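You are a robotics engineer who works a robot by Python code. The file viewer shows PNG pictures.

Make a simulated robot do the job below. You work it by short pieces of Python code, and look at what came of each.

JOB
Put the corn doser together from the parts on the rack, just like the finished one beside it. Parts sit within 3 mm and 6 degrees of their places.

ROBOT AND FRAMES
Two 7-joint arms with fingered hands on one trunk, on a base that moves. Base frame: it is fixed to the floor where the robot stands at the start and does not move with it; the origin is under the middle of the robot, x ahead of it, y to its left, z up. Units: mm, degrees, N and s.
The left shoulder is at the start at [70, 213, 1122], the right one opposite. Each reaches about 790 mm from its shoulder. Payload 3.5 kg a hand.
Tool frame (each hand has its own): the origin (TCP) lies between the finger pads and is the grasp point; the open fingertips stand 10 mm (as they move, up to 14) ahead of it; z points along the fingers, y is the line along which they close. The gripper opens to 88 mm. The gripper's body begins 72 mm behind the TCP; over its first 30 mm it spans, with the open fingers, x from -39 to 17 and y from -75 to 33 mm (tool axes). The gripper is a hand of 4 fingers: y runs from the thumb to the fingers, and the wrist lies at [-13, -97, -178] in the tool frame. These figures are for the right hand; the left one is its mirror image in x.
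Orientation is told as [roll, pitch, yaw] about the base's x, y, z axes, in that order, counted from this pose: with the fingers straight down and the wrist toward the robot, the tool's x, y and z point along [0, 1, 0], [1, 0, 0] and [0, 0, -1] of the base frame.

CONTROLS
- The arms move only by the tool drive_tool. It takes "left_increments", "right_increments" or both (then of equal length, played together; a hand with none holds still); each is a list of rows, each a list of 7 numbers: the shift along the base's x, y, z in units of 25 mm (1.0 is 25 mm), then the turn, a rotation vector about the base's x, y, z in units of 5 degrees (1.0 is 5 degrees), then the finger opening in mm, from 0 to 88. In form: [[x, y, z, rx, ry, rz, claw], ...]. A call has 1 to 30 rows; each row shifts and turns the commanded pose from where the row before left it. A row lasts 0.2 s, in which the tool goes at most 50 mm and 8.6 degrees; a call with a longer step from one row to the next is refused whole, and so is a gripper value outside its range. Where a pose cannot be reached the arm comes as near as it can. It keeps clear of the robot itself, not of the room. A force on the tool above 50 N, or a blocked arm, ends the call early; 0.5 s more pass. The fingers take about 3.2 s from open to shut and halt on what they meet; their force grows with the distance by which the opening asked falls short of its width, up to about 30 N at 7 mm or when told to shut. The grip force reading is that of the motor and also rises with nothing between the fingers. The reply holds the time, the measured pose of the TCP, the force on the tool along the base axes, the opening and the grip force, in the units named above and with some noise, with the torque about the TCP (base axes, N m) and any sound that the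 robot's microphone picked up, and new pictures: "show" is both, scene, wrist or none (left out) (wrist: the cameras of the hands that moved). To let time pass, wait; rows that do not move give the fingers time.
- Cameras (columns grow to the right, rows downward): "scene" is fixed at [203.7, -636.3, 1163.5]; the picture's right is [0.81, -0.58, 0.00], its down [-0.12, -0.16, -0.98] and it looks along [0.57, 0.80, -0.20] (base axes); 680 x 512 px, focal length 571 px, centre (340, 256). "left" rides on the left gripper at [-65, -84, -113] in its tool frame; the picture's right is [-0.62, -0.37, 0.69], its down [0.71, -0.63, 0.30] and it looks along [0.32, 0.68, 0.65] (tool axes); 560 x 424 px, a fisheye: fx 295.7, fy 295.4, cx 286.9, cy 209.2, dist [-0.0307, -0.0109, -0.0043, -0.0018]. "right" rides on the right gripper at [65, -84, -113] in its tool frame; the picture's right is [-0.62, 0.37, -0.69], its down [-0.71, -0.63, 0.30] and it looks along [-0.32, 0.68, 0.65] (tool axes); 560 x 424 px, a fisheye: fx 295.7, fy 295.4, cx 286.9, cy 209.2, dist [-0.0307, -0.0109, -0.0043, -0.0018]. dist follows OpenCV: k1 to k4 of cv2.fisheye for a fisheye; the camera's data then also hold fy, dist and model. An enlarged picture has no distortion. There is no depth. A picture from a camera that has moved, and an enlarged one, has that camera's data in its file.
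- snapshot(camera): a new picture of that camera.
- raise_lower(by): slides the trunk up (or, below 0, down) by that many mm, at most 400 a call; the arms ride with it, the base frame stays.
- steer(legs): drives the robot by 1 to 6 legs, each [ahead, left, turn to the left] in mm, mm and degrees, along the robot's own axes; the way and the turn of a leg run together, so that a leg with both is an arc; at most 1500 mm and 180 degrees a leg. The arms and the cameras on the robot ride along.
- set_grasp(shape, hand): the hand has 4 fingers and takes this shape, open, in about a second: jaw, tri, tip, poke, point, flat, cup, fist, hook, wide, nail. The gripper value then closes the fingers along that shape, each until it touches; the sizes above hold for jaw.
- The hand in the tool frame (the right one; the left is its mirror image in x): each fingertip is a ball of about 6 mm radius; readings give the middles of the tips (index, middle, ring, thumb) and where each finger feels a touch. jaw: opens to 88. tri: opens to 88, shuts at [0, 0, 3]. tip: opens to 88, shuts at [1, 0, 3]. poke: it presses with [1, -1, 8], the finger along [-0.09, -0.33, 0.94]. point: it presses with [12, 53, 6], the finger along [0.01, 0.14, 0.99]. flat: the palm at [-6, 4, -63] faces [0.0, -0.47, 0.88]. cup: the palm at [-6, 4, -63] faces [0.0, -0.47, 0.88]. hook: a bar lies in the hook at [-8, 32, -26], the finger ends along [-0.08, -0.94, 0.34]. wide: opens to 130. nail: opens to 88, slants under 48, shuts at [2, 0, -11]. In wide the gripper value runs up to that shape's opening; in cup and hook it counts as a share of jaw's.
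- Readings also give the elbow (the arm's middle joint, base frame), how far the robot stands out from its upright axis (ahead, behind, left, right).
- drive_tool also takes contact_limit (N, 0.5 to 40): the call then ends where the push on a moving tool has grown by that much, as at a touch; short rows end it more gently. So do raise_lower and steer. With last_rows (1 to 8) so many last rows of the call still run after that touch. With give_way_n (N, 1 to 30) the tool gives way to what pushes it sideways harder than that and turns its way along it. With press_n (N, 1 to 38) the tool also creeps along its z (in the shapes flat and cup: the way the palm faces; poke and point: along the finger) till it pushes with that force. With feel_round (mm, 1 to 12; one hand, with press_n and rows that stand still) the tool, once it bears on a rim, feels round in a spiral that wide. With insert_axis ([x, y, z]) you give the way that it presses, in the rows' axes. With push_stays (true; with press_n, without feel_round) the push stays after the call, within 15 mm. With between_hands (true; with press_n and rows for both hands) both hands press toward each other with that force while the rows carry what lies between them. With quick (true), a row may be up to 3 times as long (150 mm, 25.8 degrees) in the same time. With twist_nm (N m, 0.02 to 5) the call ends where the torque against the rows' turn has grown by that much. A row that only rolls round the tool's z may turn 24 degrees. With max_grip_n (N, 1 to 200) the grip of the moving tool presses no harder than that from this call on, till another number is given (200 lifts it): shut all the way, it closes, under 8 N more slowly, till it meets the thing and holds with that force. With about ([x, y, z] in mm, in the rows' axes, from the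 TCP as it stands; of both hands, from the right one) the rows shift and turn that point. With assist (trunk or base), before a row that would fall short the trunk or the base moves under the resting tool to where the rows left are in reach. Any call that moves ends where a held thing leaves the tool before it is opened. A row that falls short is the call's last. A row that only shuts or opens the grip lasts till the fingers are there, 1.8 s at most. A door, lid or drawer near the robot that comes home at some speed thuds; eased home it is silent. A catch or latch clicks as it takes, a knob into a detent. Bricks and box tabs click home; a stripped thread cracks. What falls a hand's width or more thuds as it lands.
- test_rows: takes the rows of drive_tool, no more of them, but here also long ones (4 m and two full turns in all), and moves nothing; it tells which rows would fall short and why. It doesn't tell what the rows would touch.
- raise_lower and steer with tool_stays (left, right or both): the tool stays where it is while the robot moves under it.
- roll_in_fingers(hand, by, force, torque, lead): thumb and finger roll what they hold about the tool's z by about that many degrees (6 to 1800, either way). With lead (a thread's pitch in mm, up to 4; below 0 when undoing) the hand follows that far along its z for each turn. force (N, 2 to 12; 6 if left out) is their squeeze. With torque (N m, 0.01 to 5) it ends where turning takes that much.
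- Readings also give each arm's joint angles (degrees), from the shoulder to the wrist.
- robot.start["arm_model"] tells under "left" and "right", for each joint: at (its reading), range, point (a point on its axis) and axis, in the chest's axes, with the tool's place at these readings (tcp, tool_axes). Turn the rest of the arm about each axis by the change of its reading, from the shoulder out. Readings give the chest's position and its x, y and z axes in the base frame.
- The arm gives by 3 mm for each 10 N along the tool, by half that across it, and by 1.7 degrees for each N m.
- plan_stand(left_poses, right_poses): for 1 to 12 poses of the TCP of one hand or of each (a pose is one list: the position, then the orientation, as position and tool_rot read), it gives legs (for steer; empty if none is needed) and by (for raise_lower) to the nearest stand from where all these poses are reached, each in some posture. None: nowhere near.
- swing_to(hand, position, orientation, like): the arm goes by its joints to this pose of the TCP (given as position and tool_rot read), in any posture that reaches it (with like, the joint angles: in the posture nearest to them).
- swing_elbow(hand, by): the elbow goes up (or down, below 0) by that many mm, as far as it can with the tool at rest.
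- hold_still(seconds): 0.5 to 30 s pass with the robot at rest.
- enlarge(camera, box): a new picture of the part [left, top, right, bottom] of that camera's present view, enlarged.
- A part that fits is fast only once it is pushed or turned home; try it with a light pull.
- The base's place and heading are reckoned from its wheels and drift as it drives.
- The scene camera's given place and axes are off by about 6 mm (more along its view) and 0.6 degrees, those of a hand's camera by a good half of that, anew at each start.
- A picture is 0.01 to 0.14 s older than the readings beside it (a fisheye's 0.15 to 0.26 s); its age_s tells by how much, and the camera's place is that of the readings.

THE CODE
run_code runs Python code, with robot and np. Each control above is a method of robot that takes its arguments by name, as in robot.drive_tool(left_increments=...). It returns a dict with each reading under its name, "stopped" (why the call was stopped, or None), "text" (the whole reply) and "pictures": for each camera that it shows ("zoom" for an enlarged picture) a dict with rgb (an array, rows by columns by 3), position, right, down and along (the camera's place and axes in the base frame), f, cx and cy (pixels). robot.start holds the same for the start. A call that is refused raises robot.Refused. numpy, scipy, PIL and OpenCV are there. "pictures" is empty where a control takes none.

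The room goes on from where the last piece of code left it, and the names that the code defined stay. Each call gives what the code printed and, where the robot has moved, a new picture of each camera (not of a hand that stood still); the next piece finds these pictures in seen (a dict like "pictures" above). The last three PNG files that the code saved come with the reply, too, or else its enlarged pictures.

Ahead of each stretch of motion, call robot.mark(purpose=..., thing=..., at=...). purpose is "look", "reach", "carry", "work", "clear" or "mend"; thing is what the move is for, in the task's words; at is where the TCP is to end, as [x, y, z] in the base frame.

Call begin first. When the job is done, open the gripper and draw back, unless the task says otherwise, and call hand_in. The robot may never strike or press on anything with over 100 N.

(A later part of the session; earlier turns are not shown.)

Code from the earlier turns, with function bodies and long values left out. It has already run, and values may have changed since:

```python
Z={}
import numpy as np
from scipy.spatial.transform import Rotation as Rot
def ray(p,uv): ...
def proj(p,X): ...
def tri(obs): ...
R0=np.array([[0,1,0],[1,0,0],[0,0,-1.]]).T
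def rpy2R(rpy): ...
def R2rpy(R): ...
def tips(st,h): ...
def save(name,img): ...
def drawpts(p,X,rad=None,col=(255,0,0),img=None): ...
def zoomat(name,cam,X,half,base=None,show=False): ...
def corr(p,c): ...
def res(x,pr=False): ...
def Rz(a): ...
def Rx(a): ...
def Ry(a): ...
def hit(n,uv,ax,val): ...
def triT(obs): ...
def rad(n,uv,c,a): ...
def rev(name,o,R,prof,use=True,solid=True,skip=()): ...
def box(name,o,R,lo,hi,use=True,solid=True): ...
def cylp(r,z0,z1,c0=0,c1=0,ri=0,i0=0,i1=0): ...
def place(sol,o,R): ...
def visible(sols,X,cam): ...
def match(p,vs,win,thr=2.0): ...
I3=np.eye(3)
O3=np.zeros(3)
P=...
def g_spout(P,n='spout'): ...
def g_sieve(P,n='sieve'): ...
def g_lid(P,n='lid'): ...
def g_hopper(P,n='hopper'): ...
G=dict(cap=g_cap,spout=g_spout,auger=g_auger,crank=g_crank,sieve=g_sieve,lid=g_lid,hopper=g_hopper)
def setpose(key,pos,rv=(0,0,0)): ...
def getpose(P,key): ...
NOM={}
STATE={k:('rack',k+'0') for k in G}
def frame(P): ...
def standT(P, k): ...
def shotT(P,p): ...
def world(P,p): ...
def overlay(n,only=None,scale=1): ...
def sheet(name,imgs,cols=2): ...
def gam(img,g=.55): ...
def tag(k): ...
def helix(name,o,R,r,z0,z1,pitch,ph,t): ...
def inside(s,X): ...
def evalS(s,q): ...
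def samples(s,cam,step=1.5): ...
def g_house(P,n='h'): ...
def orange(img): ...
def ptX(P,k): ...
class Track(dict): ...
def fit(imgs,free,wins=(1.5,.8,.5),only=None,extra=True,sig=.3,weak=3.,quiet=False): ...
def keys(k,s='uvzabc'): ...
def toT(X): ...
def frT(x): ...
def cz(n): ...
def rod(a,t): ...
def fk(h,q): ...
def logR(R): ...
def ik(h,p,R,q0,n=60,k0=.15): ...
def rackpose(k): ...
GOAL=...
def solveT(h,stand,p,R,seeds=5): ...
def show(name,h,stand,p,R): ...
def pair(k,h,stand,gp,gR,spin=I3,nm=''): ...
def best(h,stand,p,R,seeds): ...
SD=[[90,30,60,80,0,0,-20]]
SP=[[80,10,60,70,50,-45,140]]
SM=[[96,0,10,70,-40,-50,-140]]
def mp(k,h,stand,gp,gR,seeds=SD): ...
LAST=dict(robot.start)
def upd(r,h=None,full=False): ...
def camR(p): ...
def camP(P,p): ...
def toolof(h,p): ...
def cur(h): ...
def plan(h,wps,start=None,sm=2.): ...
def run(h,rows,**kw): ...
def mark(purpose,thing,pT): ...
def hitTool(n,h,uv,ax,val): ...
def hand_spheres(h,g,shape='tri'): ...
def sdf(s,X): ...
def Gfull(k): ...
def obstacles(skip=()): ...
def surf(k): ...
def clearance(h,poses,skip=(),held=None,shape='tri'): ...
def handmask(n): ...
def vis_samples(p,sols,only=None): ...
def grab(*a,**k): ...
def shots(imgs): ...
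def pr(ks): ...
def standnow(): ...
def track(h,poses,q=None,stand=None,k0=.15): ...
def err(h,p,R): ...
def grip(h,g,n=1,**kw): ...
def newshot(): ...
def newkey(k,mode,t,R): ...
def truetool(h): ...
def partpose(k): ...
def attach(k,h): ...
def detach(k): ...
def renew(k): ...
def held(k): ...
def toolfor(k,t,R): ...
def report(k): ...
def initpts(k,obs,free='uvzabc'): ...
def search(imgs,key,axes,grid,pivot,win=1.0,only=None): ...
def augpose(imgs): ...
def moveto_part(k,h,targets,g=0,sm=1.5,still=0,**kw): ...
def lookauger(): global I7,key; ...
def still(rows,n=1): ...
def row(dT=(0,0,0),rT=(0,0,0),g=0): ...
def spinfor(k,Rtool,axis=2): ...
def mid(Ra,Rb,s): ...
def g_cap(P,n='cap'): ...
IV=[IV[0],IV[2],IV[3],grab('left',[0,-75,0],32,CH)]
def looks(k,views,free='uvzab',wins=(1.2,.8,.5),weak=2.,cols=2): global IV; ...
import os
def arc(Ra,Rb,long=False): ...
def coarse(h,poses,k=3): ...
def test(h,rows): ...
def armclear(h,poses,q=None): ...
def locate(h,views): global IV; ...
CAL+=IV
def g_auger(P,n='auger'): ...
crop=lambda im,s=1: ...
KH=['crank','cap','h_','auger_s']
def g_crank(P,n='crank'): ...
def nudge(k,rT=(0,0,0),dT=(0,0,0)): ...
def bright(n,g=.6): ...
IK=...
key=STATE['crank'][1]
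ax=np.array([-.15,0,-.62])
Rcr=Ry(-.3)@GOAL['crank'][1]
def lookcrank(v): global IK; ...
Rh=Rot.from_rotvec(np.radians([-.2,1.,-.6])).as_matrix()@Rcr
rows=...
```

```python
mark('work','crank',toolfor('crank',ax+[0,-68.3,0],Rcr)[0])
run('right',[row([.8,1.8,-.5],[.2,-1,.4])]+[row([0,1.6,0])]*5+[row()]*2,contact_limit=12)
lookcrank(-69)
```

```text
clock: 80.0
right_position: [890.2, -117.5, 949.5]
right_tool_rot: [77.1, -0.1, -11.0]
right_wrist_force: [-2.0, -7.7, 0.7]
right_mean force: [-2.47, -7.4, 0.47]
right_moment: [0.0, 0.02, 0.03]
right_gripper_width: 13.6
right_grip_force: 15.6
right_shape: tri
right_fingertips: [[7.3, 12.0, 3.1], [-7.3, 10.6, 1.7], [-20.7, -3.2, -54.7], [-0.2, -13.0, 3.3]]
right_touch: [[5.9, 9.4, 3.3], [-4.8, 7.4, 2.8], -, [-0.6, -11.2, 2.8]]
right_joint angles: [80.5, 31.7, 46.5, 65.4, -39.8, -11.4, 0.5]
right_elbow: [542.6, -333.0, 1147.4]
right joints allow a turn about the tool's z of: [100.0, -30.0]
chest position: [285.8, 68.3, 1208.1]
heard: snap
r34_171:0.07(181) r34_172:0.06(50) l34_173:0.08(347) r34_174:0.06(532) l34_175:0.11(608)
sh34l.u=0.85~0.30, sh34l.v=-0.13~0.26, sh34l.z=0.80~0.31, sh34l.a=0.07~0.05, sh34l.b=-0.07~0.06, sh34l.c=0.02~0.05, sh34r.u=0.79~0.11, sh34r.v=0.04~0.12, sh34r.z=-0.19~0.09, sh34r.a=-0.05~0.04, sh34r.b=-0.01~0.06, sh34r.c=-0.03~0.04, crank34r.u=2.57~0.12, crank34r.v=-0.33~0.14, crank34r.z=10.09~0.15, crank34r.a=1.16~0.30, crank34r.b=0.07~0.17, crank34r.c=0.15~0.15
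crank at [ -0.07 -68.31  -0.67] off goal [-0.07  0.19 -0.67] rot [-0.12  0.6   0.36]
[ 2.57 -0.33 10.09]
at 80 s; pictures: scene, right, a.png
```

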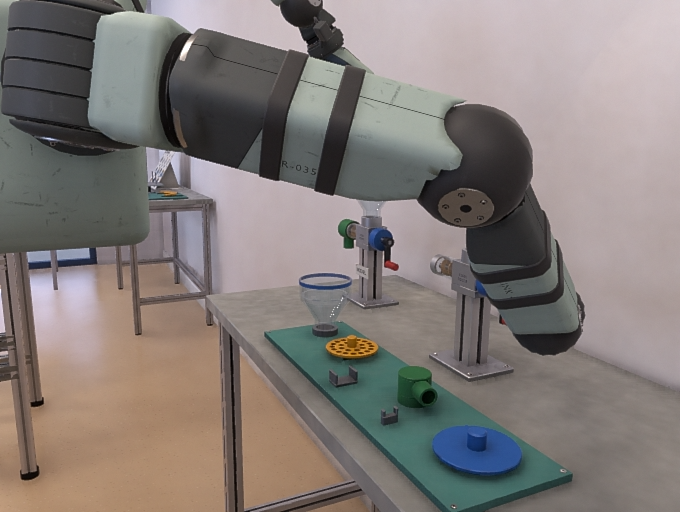

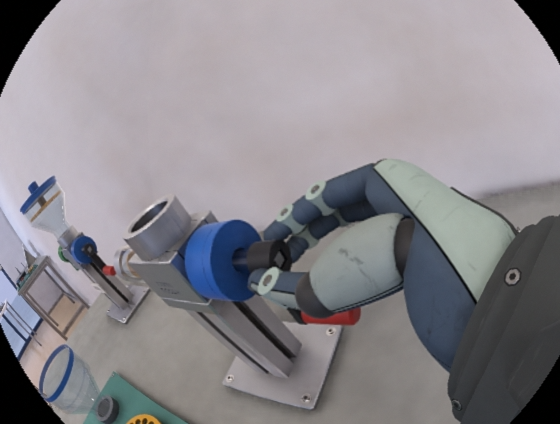

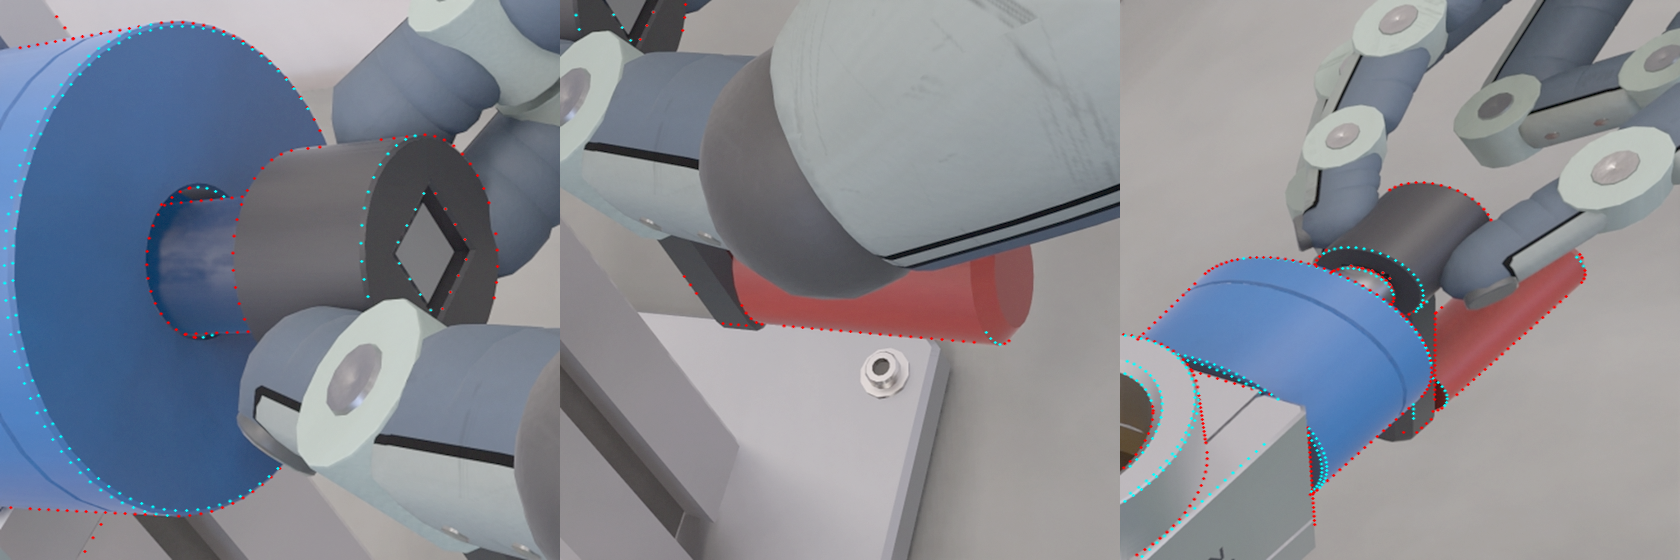

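```python
run('right',[row([.15,-2.45,0])]*4+[row()]*2)
lookcrank(-69);os.remove('a.png');save('a',overlay(IK[0]))
```

```text
clock: 81.9
right_position: [890.5, -119.4, 949.3]
right_tool_rot: [77.0, -0.3, -10.8]
right_wrist_force: [-0.2, 1.7, 1.0]
right_mean force: [-0.01, 1.29, -0.25]
right_moment: [-0.01, -0.04, 0.03]
right_gripper_width: 13.1
right_grip_force: 16.1
right_shape: tri
right_fingertips: [[7.3, 12.0, 3.1], [-7.6, 12.3, 3.2], [-20.7, -3.2, -54.7], [-0.2, -13.0, 3.3]]
right_touch: [[5.4, 8.7, 3.5], [-5.8, 7.7, 1.4], -, [0.3, -10.5, 2.9]]
right_joint angles: [80.5, 32.2, 46.4, 65.1, -40.3, -12.2, 0.7]
right_elbow: [540.1, -335.4, 1144.7]
right joints allow a turn about the tool's z of: [100.0, -30.0]
chest position: [287.0, 71.3, 1208.0]
r35_176:0.08(188) r35_177:0.05(70) l35_178:0.08(358) r35_179:0.06(515) l35_180:0.11(594)
sh35r.u=-0.68~0.11, sh35r.v=0.71~0.12, sh35r.z=0.65~0.09, sh35r.a=0.04~0.04, sh35r.b=-0.02~0.06, sh35r.c=-0.09~0.04, sh35l.u=0.79~0.30, sh35l.v=0.35~0.26, sh35l.z=0.45~0.31, sh35l.a=0.07~0.05, sh35l.b=-0.01~0.06, sh35l.c=-0.02~0.05, crank35r.u=2.70~0.11, crank35r.v=-0.15~0.14, crank35r.z=11.12~0.15, crank35r.a=-0.33~0.28, crank35r.b=-0.35~0.15, crank35r.c=0.20~0.14
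crank at [ -0.44 -69.22   0.67] off goal [-0.44 -0.72  0.67] rot [-0.54  0.76  0.23]
[ 2.7  -0.15 11.12]
at 82 s; pictures: scene, left, a.png
```

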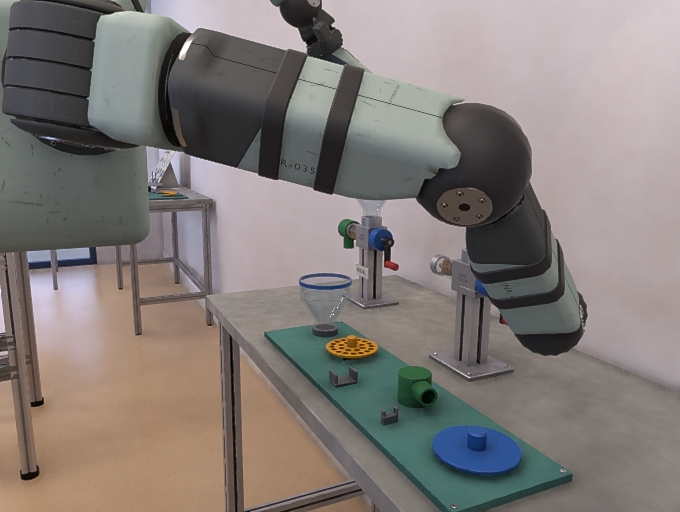

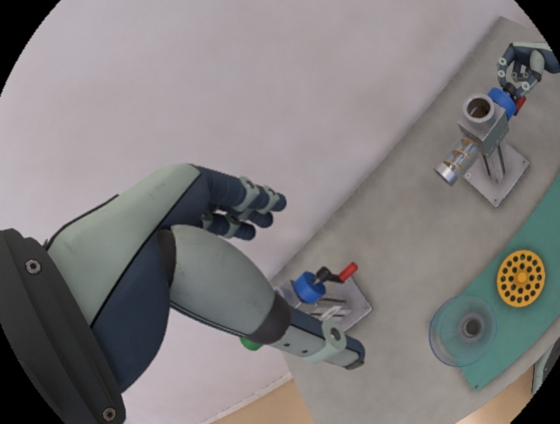

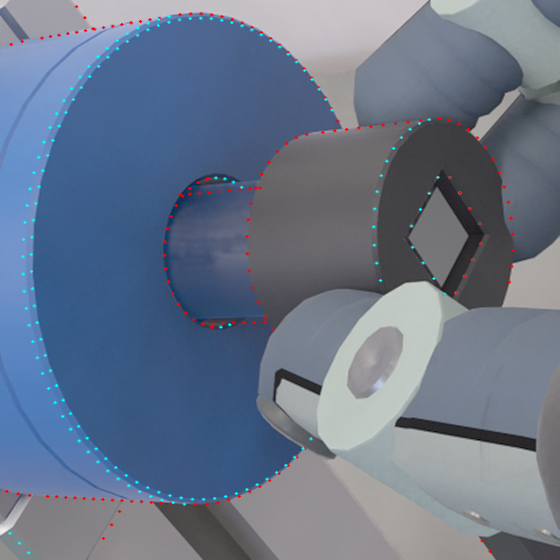

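```python
detach('crank')
def drawhand(n,h,g,shape):
    S=hand_spheres(h,g,shape);tp,R=Z[n]['tool'][h];img=gam(Z[n]['rgb'],.8).copy()
    for s in S[-30::1]:drawpts(cz(n),tp+R@s[:3],s[3],(255,255,0),img)
    return img
newshot();n=grab('scene',cur('left')[0]+[-60,0,70],130)
sheet('a',[drawhand('s_lt','left',88,'jaw'),drawhand('l15_98','right',30,'tri')])
ts,Rs=rackpose('spout');stand=standnow();STATE_={**STATE}
def spoutgrasp(d,t,hz=27):
    gR=Rz(180+d)@R0@Ry(-t);return np.array([0,0,hz])-gR@[0,1,3],gR
for d in(10,20,30,35):
  for t in(25,35,45,55):
    gp,gR=spoutgrasp(d,t);pk=(ts+Rs@gp,Rs@gR,58);tg,Rg_=GOAL['spout'];pl=(tg+Rg_@gp,Rg_@gR,46)
    print(d,t,'z',pk[1][:,2],'wrist',(pk[0]+pk[1]@[13,-97,-178]).round(),[round(best('left',stand,*pk[:2],s)) for s in(SP,SM)],round(best('left',stand,*pl[:2],SD)),end=' ');clearance('left',[pk,pl],skip=['spout'])
```

```text
10 25 z [-0.    0.42 -0.91] wrist [ -69. -177.   46.] [-9, -9] 35 18:rack -18:hopper_w
10 35 z [-0.    0.57 -0.82] wrist [ -68. -204.   28.] [-9, -9] 27 17:rack -29:hopper_c
10 45 z [-0.    0.71 -0.71] wrist [ -68. -226.    6.] [-9, -9] 15 16:rack -29:hopper_c
10 55 z [-0.01  0.82 -0.57] wrist [ -68. -245.  -20.] [-9, -9] 0 15:rack -44:rack
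20 25 z [-0.08  0.42 -0.91] wrist [ -55. -159.   46.] [-9, -9] 43 18:rack -25:hopper_w
20 35 z [-0.1   0.56 -0.82] wrist [ -50. -185.   28.] [-9, -9] 36 17:rack -44:hopper_w
20 45 z [-0.13  0.7  -0.71] wrist [ -46. -207.    6.] [-9, -9] 32 16:rack -51:hopper_c
20 55 z [-0.15  0.81 -0.57] wrist [ -43. -225.  -20.] [-9, -9] 30 15:rack -50:hopper_c
30 25 z [-0.15  0.4  -0.91] wrist [ -45. -138.   46.] [-9, -9] 51 18:rack -28:hopper_band
30 35 z [-0.2   0.54 -0.82] wrist [ -36. -163.   28.] [-9, -9] 43 17:rack -48:hopper_w
30 45 z [-0.25  0.66 -0.71] wrist [ -28. -184.    6.] [-9, -9] 37 16:rack -44:hopper_w
30 55 z [-0.29  0.77 -0.57] wrist [ -21. -202.  -20.] [-9, -9] 31 15:rack -49:hopper_c
35 25 z [-0.18  0.38 -0.91] wrist [ -41. -128.   46.] [-9, -9] 55 18:rack -22:hopper_band
35 35 z [-0.25  0.52 -0.82] wrist [ -30. -151.   28.] [-9, -9] 47 17:rack -46:hopper_w
35 45 z [-0.3   0.64 -0.71] wrist [ -20. -172.    6.] [-9, -9] 40 16:rack -44:hopper_w
35 55 z [-0.35  0.74 -0.57] wrist [ -12. -188.  -20.] [-9, -9] 34 15:rack -45:hopper_w
at 82 s; pictures: a.png
```

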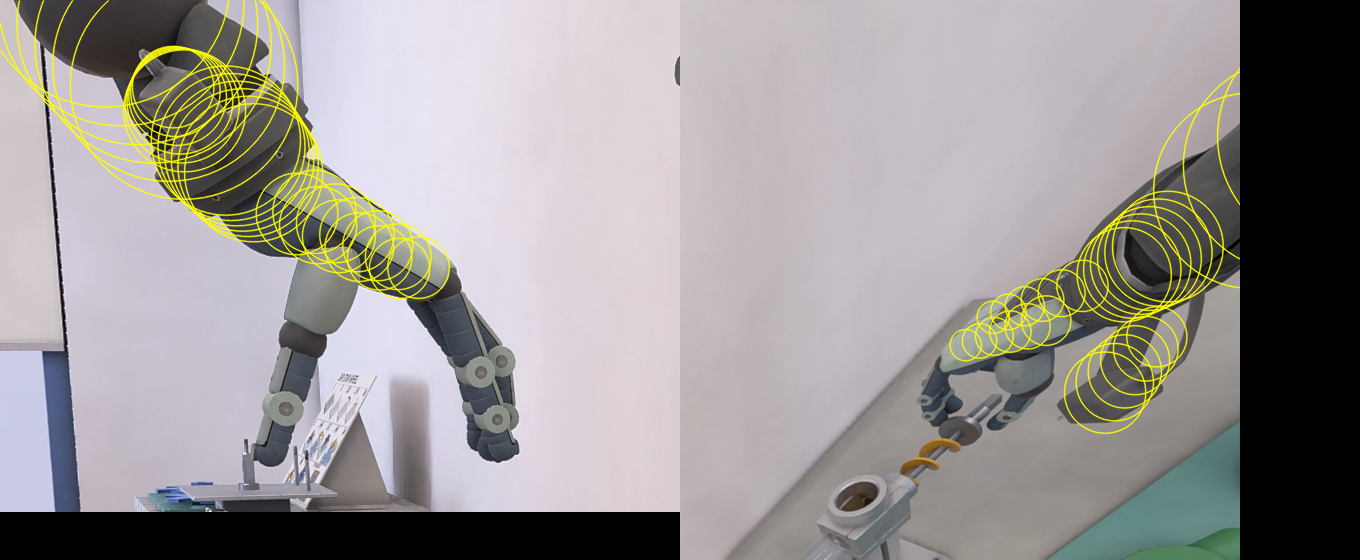

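```python
def spoutgrasp(d,t,hz=27,pitch=0):
    gR=Rz(180+d)@Ry(pitch)@R0@Ry(t);return np.array([0,0,hz])-gR@[0,1,3],gR
for d in(15,25,35):
  for t in(30,40,50,60):
    gp,gR=spoutgrasp(d,t);pk=(ts+Rs@gp,Rs@gR,58);tg,Rg_=GOAL['spout'];pl=(tg+Rg_@gp,Rg_@gR,46)
    S=hand_spheres('left',40);tube=(sdf(G['spout'](P)[1],gp+S[:,:3]@gR.T)-S[:,3]).min()
    print(d,t,'tube',round(tube,1),'wrist',(pk[0]+pk[1]@[13,-97,-178]).round(),[round(best('left',stand,*pk[:2],s)) for s in(SP,SM)],round(best('left',stand,*pl[:2],SD)),end=' ');clearance('left',[pk,pl],skip=['spout'])
```

```text
15 30 tube 5.7 wrist [-77.  -2.  50.] [7, 11] 62 6:h_sock 2:model
15 40 tube 6.4 wrist [-80.  25.  34.] [13, 15] 59 9:h_blk 4:model
15 50 tube 7.3 wrist [-82.  49.  13.] [18, 18] 55 14:h_blk 7:h_ring
15 60 tube 8.2 wrist [-84.  69. -11.] [21, 20] 49 15:rack 7:h_ring
25 30 tube 2.0 wrist [-94.  13.  50.] [14, 12] 58 18:rack -14:model
25 40 tube 2.7 wrist [-101.   39.   34.] [23, 16] 54 17:rack -15:model
25 50 tube 3.6 wrist [-107.   62.   13.] [28, 19] 48 16:rack -1:model
25 60 tube 4.5 wrist [-113.   81.  -11.] [32, 20] 42 5:sieve 7:h_ring
35 30 tube -1.2 wrist [-113.   24.   50.] [18, 14] 53 18:rack -32:model
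35 40 tube -0.5 wrist [-124.   48.   34.] [23, 16] 47 17:rack -23:model
35 50 tube 0.2 wrist [-134.   70.   13.] [28, 19] 39 16:rack -2:model
35 60 tube 1.1 wrist [-143.   88.  -11.] [34, 22] 31 1:sieve 7:h_ring
at 82 s; pictures: none, as the robot has not moved
```

```python
_obs=obstacles
def obstacles(skip=()):
    sol=[s for s in _obs(skip) if s['name']!='model'];om=getpose(P,'M')[0]
    m=place(g_house(P),om,I3)
    for k in G:t,R=getpose(P,k+'M');m+=place(Gfull(k),om+t,R)
    for s in m:s['name']='M'+s['name']
    return sol+m+[box('cradle',O3,I3,[-248,-11,-140],[-213,16,-120]),box('cradle',O3,I3,[-242,-134,-140],[-219,-126,-119]),rev('hring',[-165.3,215,-140],I3,cylp(23,0,11,ri=16.3))]
p,R=cur('right');pb=p-R[:,2]*75
rows,poses=plan('right',[(pb,R,40,20)],start=(p,R,32));clearance('right',poses)
mark('clear','crank',pb)
run('right',np.vstack([row([0,2.2,-.6],g=0),row(g=32),rows]))
upd(robot.set_grasp(shape='tri',hand='left'),'left');
pL,RL=cur('left')
for d,t in((20,50),(22,45)):
  gp,gR=spoutgrasp(d,t);pk,Rk_=ts+Rs@gp,Rs@gR
  for long in(False,True):
    f=arc(RL,Rk_,long);ap=np.array([0,.35,.94])
    rows,poses=plan('left',[([-190,110,120],f(.5),70,30,8.2),(pk+[-10,35,95],f(.95),58,30,8.2),(pk+ap*45,Rk_,58,20),(pk,Rk_,58,12)])
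    print(d,t,long,len(rows));clearance('left',poses[::2]+poses[-1:]);armclear('left',poses[::2]+poses[-1:]);test('left',coarse('left',poses,2))
```

```text
4:crank_hub 5:crank_hub 11:crank_hub 27:crank_hub 46:crank_hub 59:crank_hub 63:crank_hd
clock: 85.6
right_position: [876.4, -192.6, 964.4]
right_tool_rot: [77.1, -0.3, -10.9]
right_wrist_force: [-0.3, -0.3, -0.8]
right_moment: [-0.01, -0.04, 0.01]
right_gripper_width: 38.5
right_grip_force: 0.0
right_shape: tri
right_fingertips: [[6.8, 26.0, 2.9], [-7.1, 26.4, 3.1], [-20.6, -5.6, -46.6], [0.7, -25.8, 2.5]]
right_joint angles: [82.0, 39.4, 45.2, 62.7, -43.2, -20.8, 3.7]
right_elbow: [514.2, -362.8, 1155.4]
right joints allow a turn about the tool's z of: [100.0, -20.0]
chest position: [288.1, 69.6, 1207.6]
clock: 86.5
left_position: [832.7, 187.8, 1198.8]
left_tool_rot: [-0.1, 0.2, -10.3]
left_wrist_force: [-0.2, -0.1, -0.1]
left_moment: [-0.02, -0.01, -0.01]
left_gripper_width: 86.1
left_grip_force: 0.1
left_shape: tri
left_fingertips: [[-6.7, 48.7, 2.3], [7.5, 50.2, 3.5], [20.9, -7.5, -42.0], [0.2, -49.8, 1.0]]
left_joint angles: [160.8, 29.8, 34.8, 106.8, 47.5, -18.1, -20.5]
left_elbow: [521.4, 379.1, 1450.8]
chest position: [288.1, 69.6, 1207.6]
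20 50 False 29
182:Mlid 192:Mlid 216:Mlid 204:hopper_w 177:hopper_band 152:hopper_band 130:hopper_band 117:hopper_band 99:hopper_band 65:hopper_band 48:hopper_band 59:hopper_band 24:spout 6:spout 5:spout 5:spout
margins [13, 17, 23, 16, 12, 11, 14, 21, 28, 20, 19, 22, 23, 21, 19, 19] end [  76.   -4.   22.   37.  -60.  -58. -135.]
arm 322:Mlid 317:Mlid 304:Mlid 289:Mlid 273:Mlid 252:hopper_band 217:hopper_band 179:hopper_band 147:hopper_w 121:hopper_w 103:hopper_band 69:h_ring 38:h_blk 25:h_blk 21:h_blk 21:hopper_band
15 rows: every row is in reach
20 50 True 31
182:Mlid 180:Mlid 180:Mlid 188:Mlid 183:hopper_band 158:hopper_band 136:hopper_band 120:hopper_band 118:hopper_band 92:h_sock 62:h_ring 47:h_ring 53:barrel 25:spout 6:spout 5:spout 5:spout
margins [13, 17, 18, 18, 19, 21, 21, 20, 21, 24, 27, 25, 25, 25, 26, 23, 23] end [ 73.   0.  76.  40.  56. -58. 131.]
arm 322:Mlid 324:Mlid 326:Mlid 323:Mlid 314:Mlid 289:h_sock 259:h_sock 221:h_sock 181:h_sock 142:h_sock 107:h_sock 79:h_sock 57:h_sock 35:h_blk 25:h_blk 21:h_blk 21:h_blk
16 rows: every row is in reach
22 45 False 29
182:Mlid 191:Mlid 216:Mlid 204:h_ring 178:hopper_band 153:hopper_band 131:hopper_band 118:hopper_band 111:hopper_band 78:hopper_band 60:hopper_band 60:spout 24:spout 6:spout 5:spout 5:spout
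margins [13, 17, 23, 17, 13, 13, 15, 21, 30, 23, 20, 23, 22, 19, 17, 17] end [  81.   -6.   17.   43.  -57.  -53. -133.]
arm 322:Mlid 316:Mlid 303:Mlid 289:Mlid 273:Mlid 255:Mlid 225:hopper_band 189:hopper_band 159:hopper_w 132:hopper_band 113:h_ring 74:h_blk 40:h_blk 26:h_blk 21:h_blk 21:h_blk
15 rows: every row is in reach
22 45 True 31
182:Mlid 180:Mlid 181:Mlid 188:Mlid 184:hopper_band 160:hopper_band 138:hopper_band 122:hopper_band 119:hopper_band 99:h_sock 72:h_ring 57:h_ring 59:barrel 26:spout 6:spout 5:spout 5:spout
margins [13, 17, 18, 18, 19, 20, 20, 19, 20, 23, 26, 24, 23, 24, 24, 23, 23] end [ 74.   0.  78.  41.  59. -53. 135.]
arm 322:Mlid 325:Mlid 327:Mlid 326:Mlid 319:Mlid 290:h_sock 261:h_sock 225:h_sock 185:h_sock 147:h_sock 113:h_sock 84:h_sock 61:h_sock 39:h_blk 26:h_blk 21:h_blk 21:h_blk
16 rows: every row is in reach
at 86 s; pictures: scene, right
```

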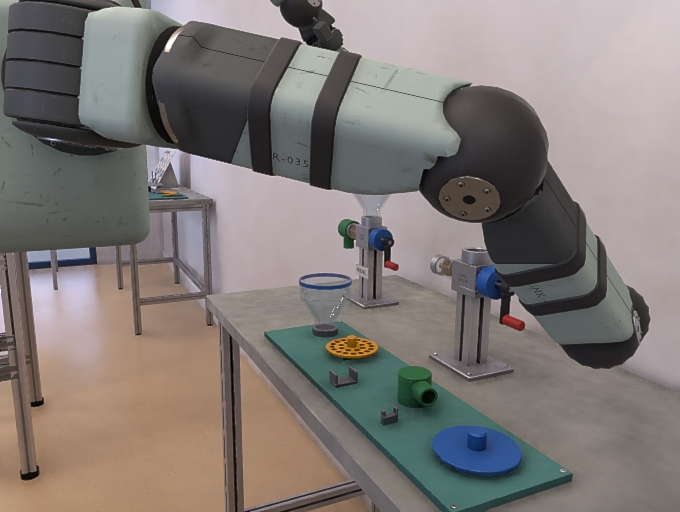

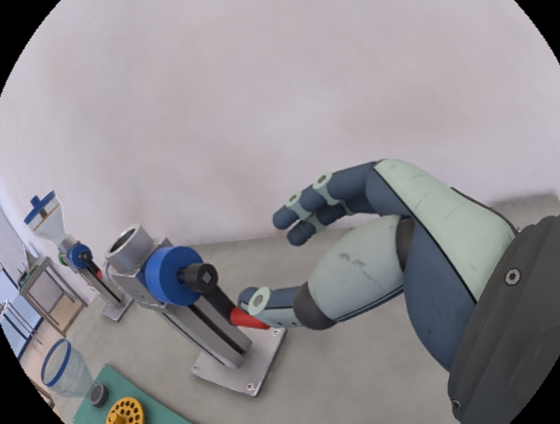

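```python
gp,gR=spoutgrasp(22,45);pk,Rk_=ts+Rs@gp,Rs@gR;fL=arc(RL,Rk_,True);ap=np.array([-.1,.35,.93])
rows,poses=plan('left',[([-195,110,120],fL(.5),70,30,8.4),(pk+[-18,35,95],fL(.94),58,30,8.4),(pk+ap*42,Rk_,58,20)])
clearance('left',poses);r=test('left',rows);assert 'every row' in r['text']
mark('reach','green spout',pk);run('left',still(rows,min(2,30-len(rows))))
p,R=locate('left',[('left',ts+[0,0,20],50),('left',[-177,-236,-125],65)]);CAL+=IV
print(p-poses[-1][0],np.degrees(logR(R@Rk_.T)))
rows,poses=plan('left',[(pk,Rk_,58,11)],start=(p,R,58),sm=1.5);clearance('left',poses);armclear('left',poses);test('left',rows)
sheet('a',[drawpts(cz(n),tips(LAST,'left'),6,(0,255,0),overlay(n)) for n in (IV[0],grab('scene',pk+[30,30,60],120))])
```

```text
182:Mlid 181:Mlid 180:Mlid 180:Mlid 181:Mlid 184:Mlid 190:Mlid 196:Mlid 183:hopper_band 171:hopper_band 159:hopper_band 148:hopper_band 137:hopper_band 128:hopper_band 122:hopper_band 119:hopper_band 121:hopper_band 111:h_sock 97:h_sock 85:h_sock 72:h_ring 64:h_ring 62:barrel 63:barrel 57:spout 38:spout 25:spout 20:spout
27 rows: every row is in reach
clock: 93.1
left_position: [722.2, -76.4, 881.6]
left_tool_rot: [44.9, 0.0, -177.9]
left_wrist_force: [-0.4, -0.1, -0.2]
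left_mean force: [-0.04, 0.36, 0.12]
left_moment: [0.01, -0.01, -0.01]
left_gripper_width: 58.7
left_grip_force: 0.1
left_shape: tri
left_fingertips: [[-7.9, 34.7, 3.5], [7.2, 35.2, 4.0], [21.0, -5.8, -47.1], [0.3, -34.7, 2.1]]
left_joint angles: [77.3, 10.8, 84.6, 60.4, 59.0, -46.1, 142.6]
left_elbow: [678.7, 243.9, 1140.0]
left joints allow a turn about the tool's z of: [190.0, -60.0]
chest position: [289.0, 68.1, 1206.9]
l37_182:0.09(257) l37_183:0.06(176)
sh37l.u=0.36~0.11, sh37l.v=0.16~0.19, sh37l.z=-0.62~0.10, sh37l.a=-0.12~0.03, sh37l.b=0.02~0.06, sh37l.c=-0.06~0.03
tool [-172.89  -71.12  -71.13] by readings [-173.61  -69.97  -68.9 ]
[-1.99  1.63  0.66] [ 0.03 -0.09 -0.09]
22:spout 20:spout 13:spout 7:spout 6:spout 5:spout 5:spout
margins [23, 22, 22, 23, 23, 24, 23] end [ 74.   1.  79.  42.  60. -52. 135.]
arm 41:h_blk 39:h_blk 34:h_blk 29:h_blk 24:h_blk 22:h_blk 21:h_blk
6 rows: every row is in reach
at 93 s; pictures: scene, left, a.png
```

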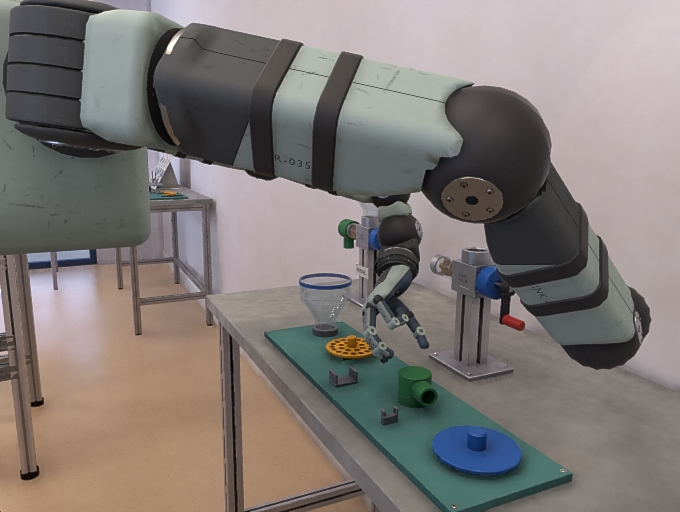

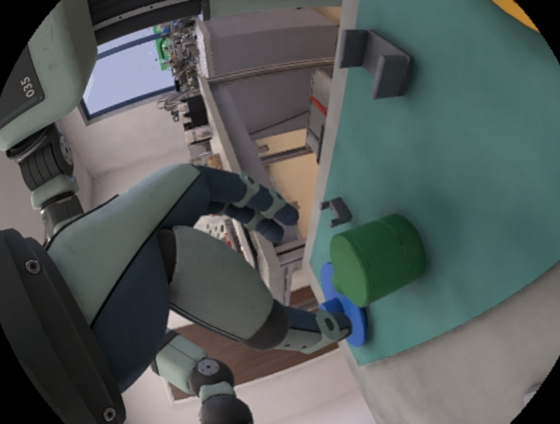

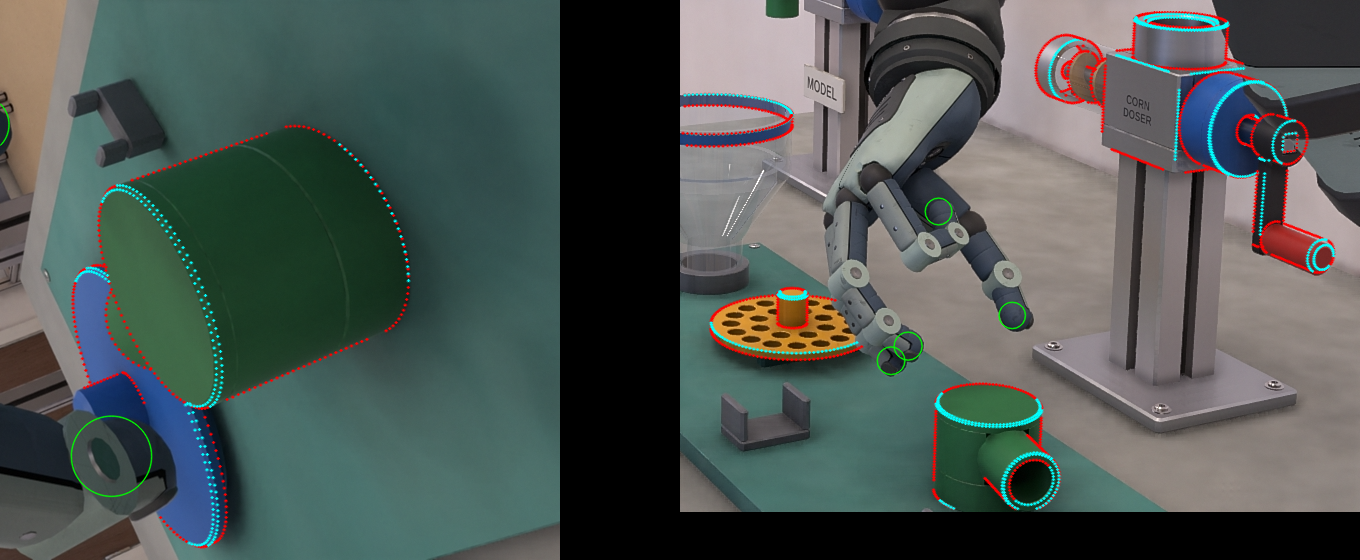

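```python
run('left',rows,contact_limit=5)
if not LAST['stopped']:
    grip('left',0,3,max_grip_n=20)
    newshot();newkey('spout','house',*rackpose('spout'))
    looks('spout',[('left',ts+[0,0,20],50),('scene',ts+[0,-10,22],50,['spout']),('left',[-177,-236,-125],65)],free='uvzabc',wins=(2.5,1.5,.8,.5))
```

```text
clock: 95.4
left_position: [726.3, -94.5, 840.3]
left_tool_rot: [45.0, 0.0, -178.0]
left_wrist_force: [0.4, 1.1, 0.0]
left_moment: [0.01, -0.01, 0.03]
left_gripper_width: 58.7
left_grip_force: 0.0
left_shape: tri
left_fingertips: [[-7.9, 34.7, 3.5], [7.2, 35.2, 4.0], [21.0, -5.8, -47.1], [0.3, -34.7, 2.1]]
left_joint angles: [75.0, 2.6, 77.1, 46.9, 54.7, -52.1, 139.4]
left_elbow: [666.1, 201.1, 1123.5]
left joints allow a turn about the tool's z of: [180.0, -70.0]
chest position: [289.0, 67.7, 1206.9]
clock: 97.3
left_position: [726.6, -94.3, 840.5]
left_tool_rot: [45.0, 0.0, -178.0]
left_wrist_force: [0.1, 0.8, -0.2]
left_mean force: [-0.09, -0.08, -0.03]
left_moment: [0.01, -0.02, 0.01]
left_gripper_width: 36.4
left_grip_force: 20.1
left_shape: tri
left_fingertips: [[-6.9, 25.3, 2.8], [8.0, 24.3, 2.9], [20.6, -6.0, -52.1], [-0.7, -27.1, 2.0]]
left_touch: [[-6.3, 21.9, 3.2], [7.8, 22.3, 2.9], -, [0.4, -24.2, 2.9]]
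left_joint angles: [75.0, 2.6, 77.2, 47.0, 54.7, -52.0, 139.4]
left_elbow: [668.5, 202.4, 1123.2]
left joints allow a turn about the tool's z of: [180.0, -70.0]
chest position: [289.0, 67.9, 1206.9]
l39_185:0.08(143) s39_186:0.08(194) l39_187:0.06(73)
sh39l.u=-0.03~0.19, sh39l.v=-0.35~0.26, sh39l.z=0.28~0.15, sh39l.a=-0.05~0.06, sh39l.b=-0.02~0.08, sh39l.c=0.04~0.06, spout39h.u=-165.80~0.18, spout39h.v=-89.77~0.25, spout39h.z=-139.82~0.12, spout39h.a=-0.02~0.15, spout39h.b=1.02~0.26, spout39h.c=0.53~0.18
spout at [-165.8   -89.77 -139.82] off goal [-165.8  -175.77 -139.82] rot [ 10.89 123.1  122.89]
at 97 s; pictures: scene, left, a.png
```

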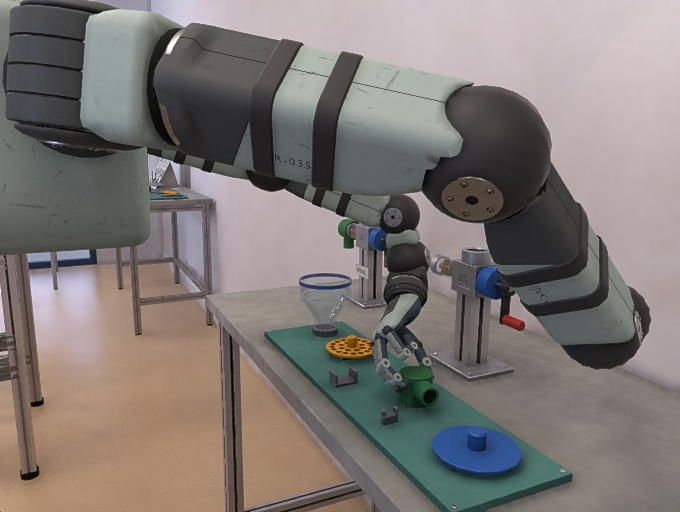

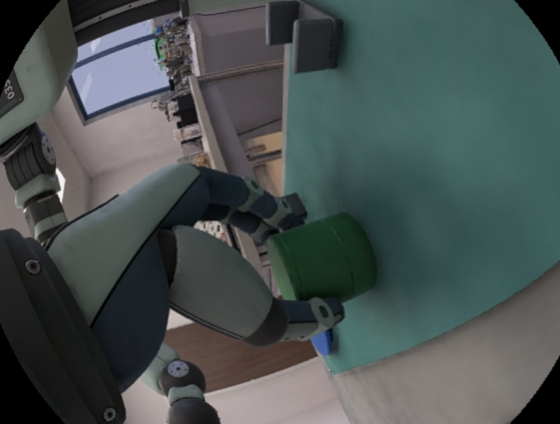

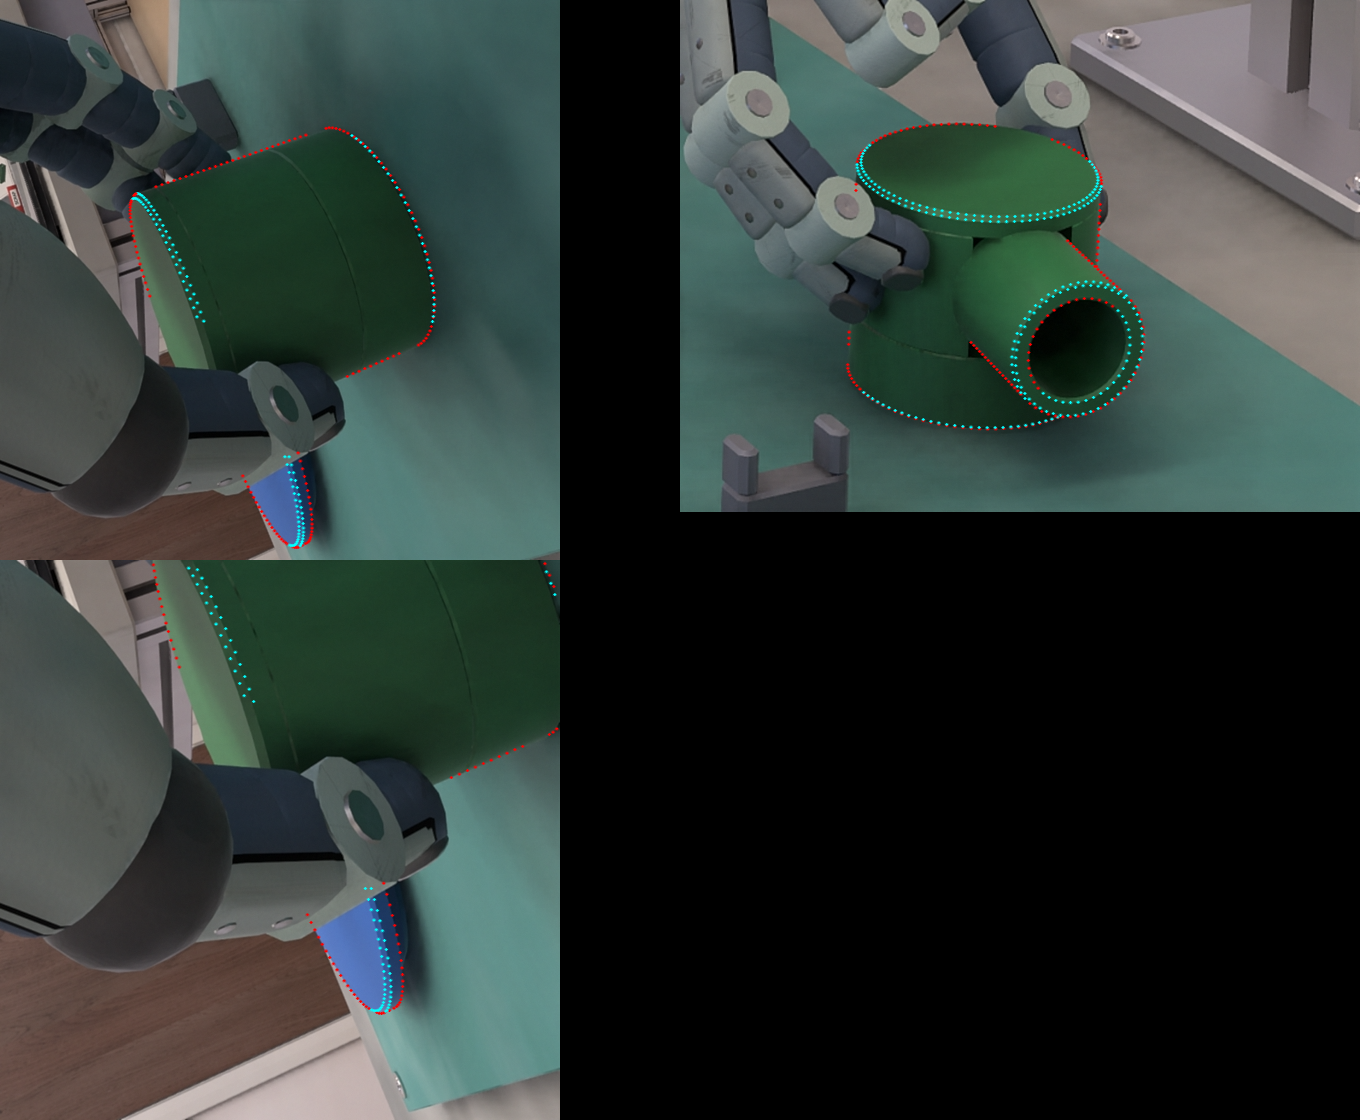

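```python
attach('spout','left');Rsp=GOAL['spout'][1]
p0,Rc=truetool('left');p1,R1=toolfor('spout',[0,107,0],Rsp)
for long in(False,True):
    f=arc(Rc,R1,long)
    rows,poses=plan('left',[(p0+[0,0,20],Rc,0,12),(p0+[-8,20,80],f(.1),0,26,8.4),([-150,70,45],f(.55),0,30,8.4),(p1+[-50,15,18],f(.92),0,26,8.4),(p1+[0,11,0],R1,0,20),(p1,R1,0,10)],start=(p0,Rc,0))
    print(long,len(rows));clearance('left',poses,held=held('spout'));armclear('left',poses);test('left',coarse('left',poses,2))
```

```text
False 27
17:rack/-0:rack 20:rack/3:rack 29:rack/12:rack 37:h_blk/29:rack 52:h_sock/50:rack 55:barrel/70:rack 53:barrel/79:cradle 54:barrel/82:cradle 60:barrel/88:cradle 70:h_ring/96:cradle 83:h_ring/103:h_blk 98:h_ring/101:h_blk 95:hopper_band/98:h_blk 90:hopper_band/96:h_blk 83:hopper_band/96:h_blk 76:hopper_band/93:h_blk 70:hopper_band/83:barrel 67:hopper_band/70:barrel 66:hopper_band/58:h_ring 61:h_ring/45:h_ring 53:h_ring/34:h_ring 48:h_ring/27:h_ring 45:h_ring/24:h_ring 40:h_ring/23:h_ring 37:h_ring/20:h_ring 33:h_ring/16:h_ring 27:h_ring/11:h_ring 25:h_ring/9:h_ring
margins [24, 24, 23, 22, 22, 23, 25, 27, 29, 31, 33, 35, 37, 38, 39, 41, 44, 46, 49, 51, 54, 55, 58, 58, 56, 54, 53, 52] end [101.  30.  43.  63.   8. -33.  -5.]
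arm 22:h_blk 22:h_blk 23:h_blk 30:h_blk 45:h_sock 63:h_sock 78:h_sock 92:h_sock 106:h_sock 122:h_sock 137:h_sock 153:h_sock 168:h_ring 181:h_ring 194:h_ring 193:Mlid 179:Mlid 164:Mlid 149:Mlid 132:Mlid 114:Mlid 94:Mlid 75:Mlid 58:Mlid 44:Mlid 37:Mlid 39:Mlid 42:Mlid
14 rows: every row is in reach
True 29
17:rack/-0:rack 20:rack/3:rack 29:rack/11:rack 35:h_blk/26:rack 48:h_blk/46:rack 63:h_blk/66:rack 56:hopper_band/77:cradle 49:hopper_band/81:cradle 48:hopper_band/86:cradle 52:hopper_band/92:cradle 60:hopper_band/98:cradle 72:hopper_band/102:cap 84:hopper_band/99:h_blk 98:hopper_band/95:h_blk 106:hopper_band/92:h_blk 105:hopper_band/90:h_blk 102:hopper_band/86:h_blk 93:h_ring/79:barrel 78:h_ring/67:barrel 65:h_ring/57:h_ring 55:h_ring/47:h_ring 45:h_ring/40:h_ring 42:h_ring/37:h_ring 43:h_ring/34:h_ring 44:h_ring/23:h_ring 38:h_ring/18:h_ring 36:h_ring/18:h_ring 33:h_ring/15:h_ring 27:h_ring/11:h_ring 25:h_ring/9:h_ring
margins [24, 24, 23, 21, 19, 16, 8, 1, 0, 'X', 'X', 'X', 'X', 'X', 'X', 'X', 'X', 'X', 'X', 'X', 'X', 'X', 'X', 'X', 'X', 'X', 'X', 'X', 'X', 'X'] end [ 57.  31. 147.   2.  84. -36. 172.]
arm 22:h_blk 22:h_blk 23:h_blk 28:h_blk 41:h_blk 58:h_blk 70:h_ring 74:h_ring 80:h_ring 76:hopper_band 48:hopper_band 37:hopper_band 29:hopper_band 35:Mlid 24:Mlid 61:Mlid 118:Mlid 163:Mlid 37:Mlid 28:Mlid 21:Mlid 14:Mlid 10:Mlid 11:Mlid 22:Mhopper_c -17:Mlid 72:table 57:Mhopper_c 92:Mh_blk 58:table
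15 rows: left hand would fall short: row 5, 6, 7, 8, 9, 10, 11, 12, 13, 14, 15 (row 5: joint 5, 7 at its end (1 is at the shoulder); short by 24.0 mm and 13.0 degrees; another posture of the arm reaches the last pose; with assist the robot looks for a place from which the rows are in reach)
at 97 s; pictures: scene
```

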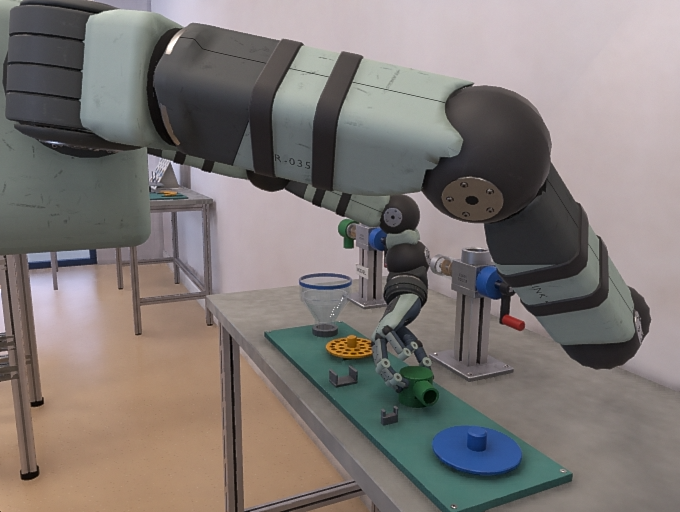

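```python
f=arc(Rc,R1)
rows,poses=plan('left',[(p0+[0,0,20],Rc,0,12),(p0+[-8,20,80],f(.1),0,26,8.4),([-150,70,45],f(.55),0,30,8.4),(p1+[-50,12,18],f(.92),0,26,8.4),(p1+[0,9,0],R1,0,20),(p1,R1,0,10)],start=(p0,Rc,0))
mark('carry','green spout',toolfor('spout',[0,86,0],Rsp)[0]);run('left',still(rows,2))
SH=['spout','h_']
VS=[('left',[0,112,0],45,SH),('scene',[0,115,-8],42,SH),('left',[0,10,5],55,['h_','cap']),('right',[0,60,0],55,SH+['cap'])]
looks('spout',VS,free='uvzabc',wins=(2.5,1.5,.8,.5))
```

```text
clock: 103.5
left_position: [931.4, 96.5, 954.0]
left_tool_rot: [-45.3, 21.7, -10.9]
left_wrist_force: [-0.9, -0.4, -0.2]
left_mean force: [-0.13, -0.1, -0.89]
left_moment: [-0.03, 0.01, -0.02]
left_gripper_width: 36.0
left_grip_force: 20.1
left_shape: tri
left_fingertips: [[-6.9, 25.3, 2.8], [7.1, 24.7, 3.2], [20.9, -3.3, -55.7], [0.9, -27.2, 3.7]]
left_touch: [[-5.9, 21.8, 4.4], [5.7, 22.7, 3.9], -, [1.3, -24.1, 2.3]]
left_joint angles: [100.2, 31.5, 48.6, 64.4, 13.4, -32.0, -9.2]
left_elbow: [672.8, 353.3, 1237.6]
left joints allow a turn about the tool's z of: [50.0, -60.0]
chest position: [289.3, 69.1, 1205.8]
l40_188:0.06(197) s40_189:0.11(344) l40_190:0.07(433) r40_191:0.06(556)
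sh40l.u=0.22~0.07, sh40l.v=0.28~0.12, sh40l.z=1.06~0.17, sh40l.a=-0.05~0.06, sh40l.b=-0.02~0.06, sh40l.c=-0.08~0.03, sh40r.u=0.46~0.21, sh40r.v=0.55~0.29, sh40r.z=1.00~0.15, sh40r.a=-0.00~0.04, sh40r.b=0.02~0.06, sh40r.c=0.00~0.04, spout40l.u=-17.61~0.09, spout40l.v=-2.11~0.16, spout40l.z=23.80~0.17, spout40l.a=0.19~0.25, spout40l.b=2.10~0.18, spout40l.c=3.63~0.18
spout at [ -1.27 107.74  -0.44] off goal [-1.27 21.74 -0.44] rot [ 0.83 -2.26 -3.03]
at 104 s; pictures: scene, left, a.png
```

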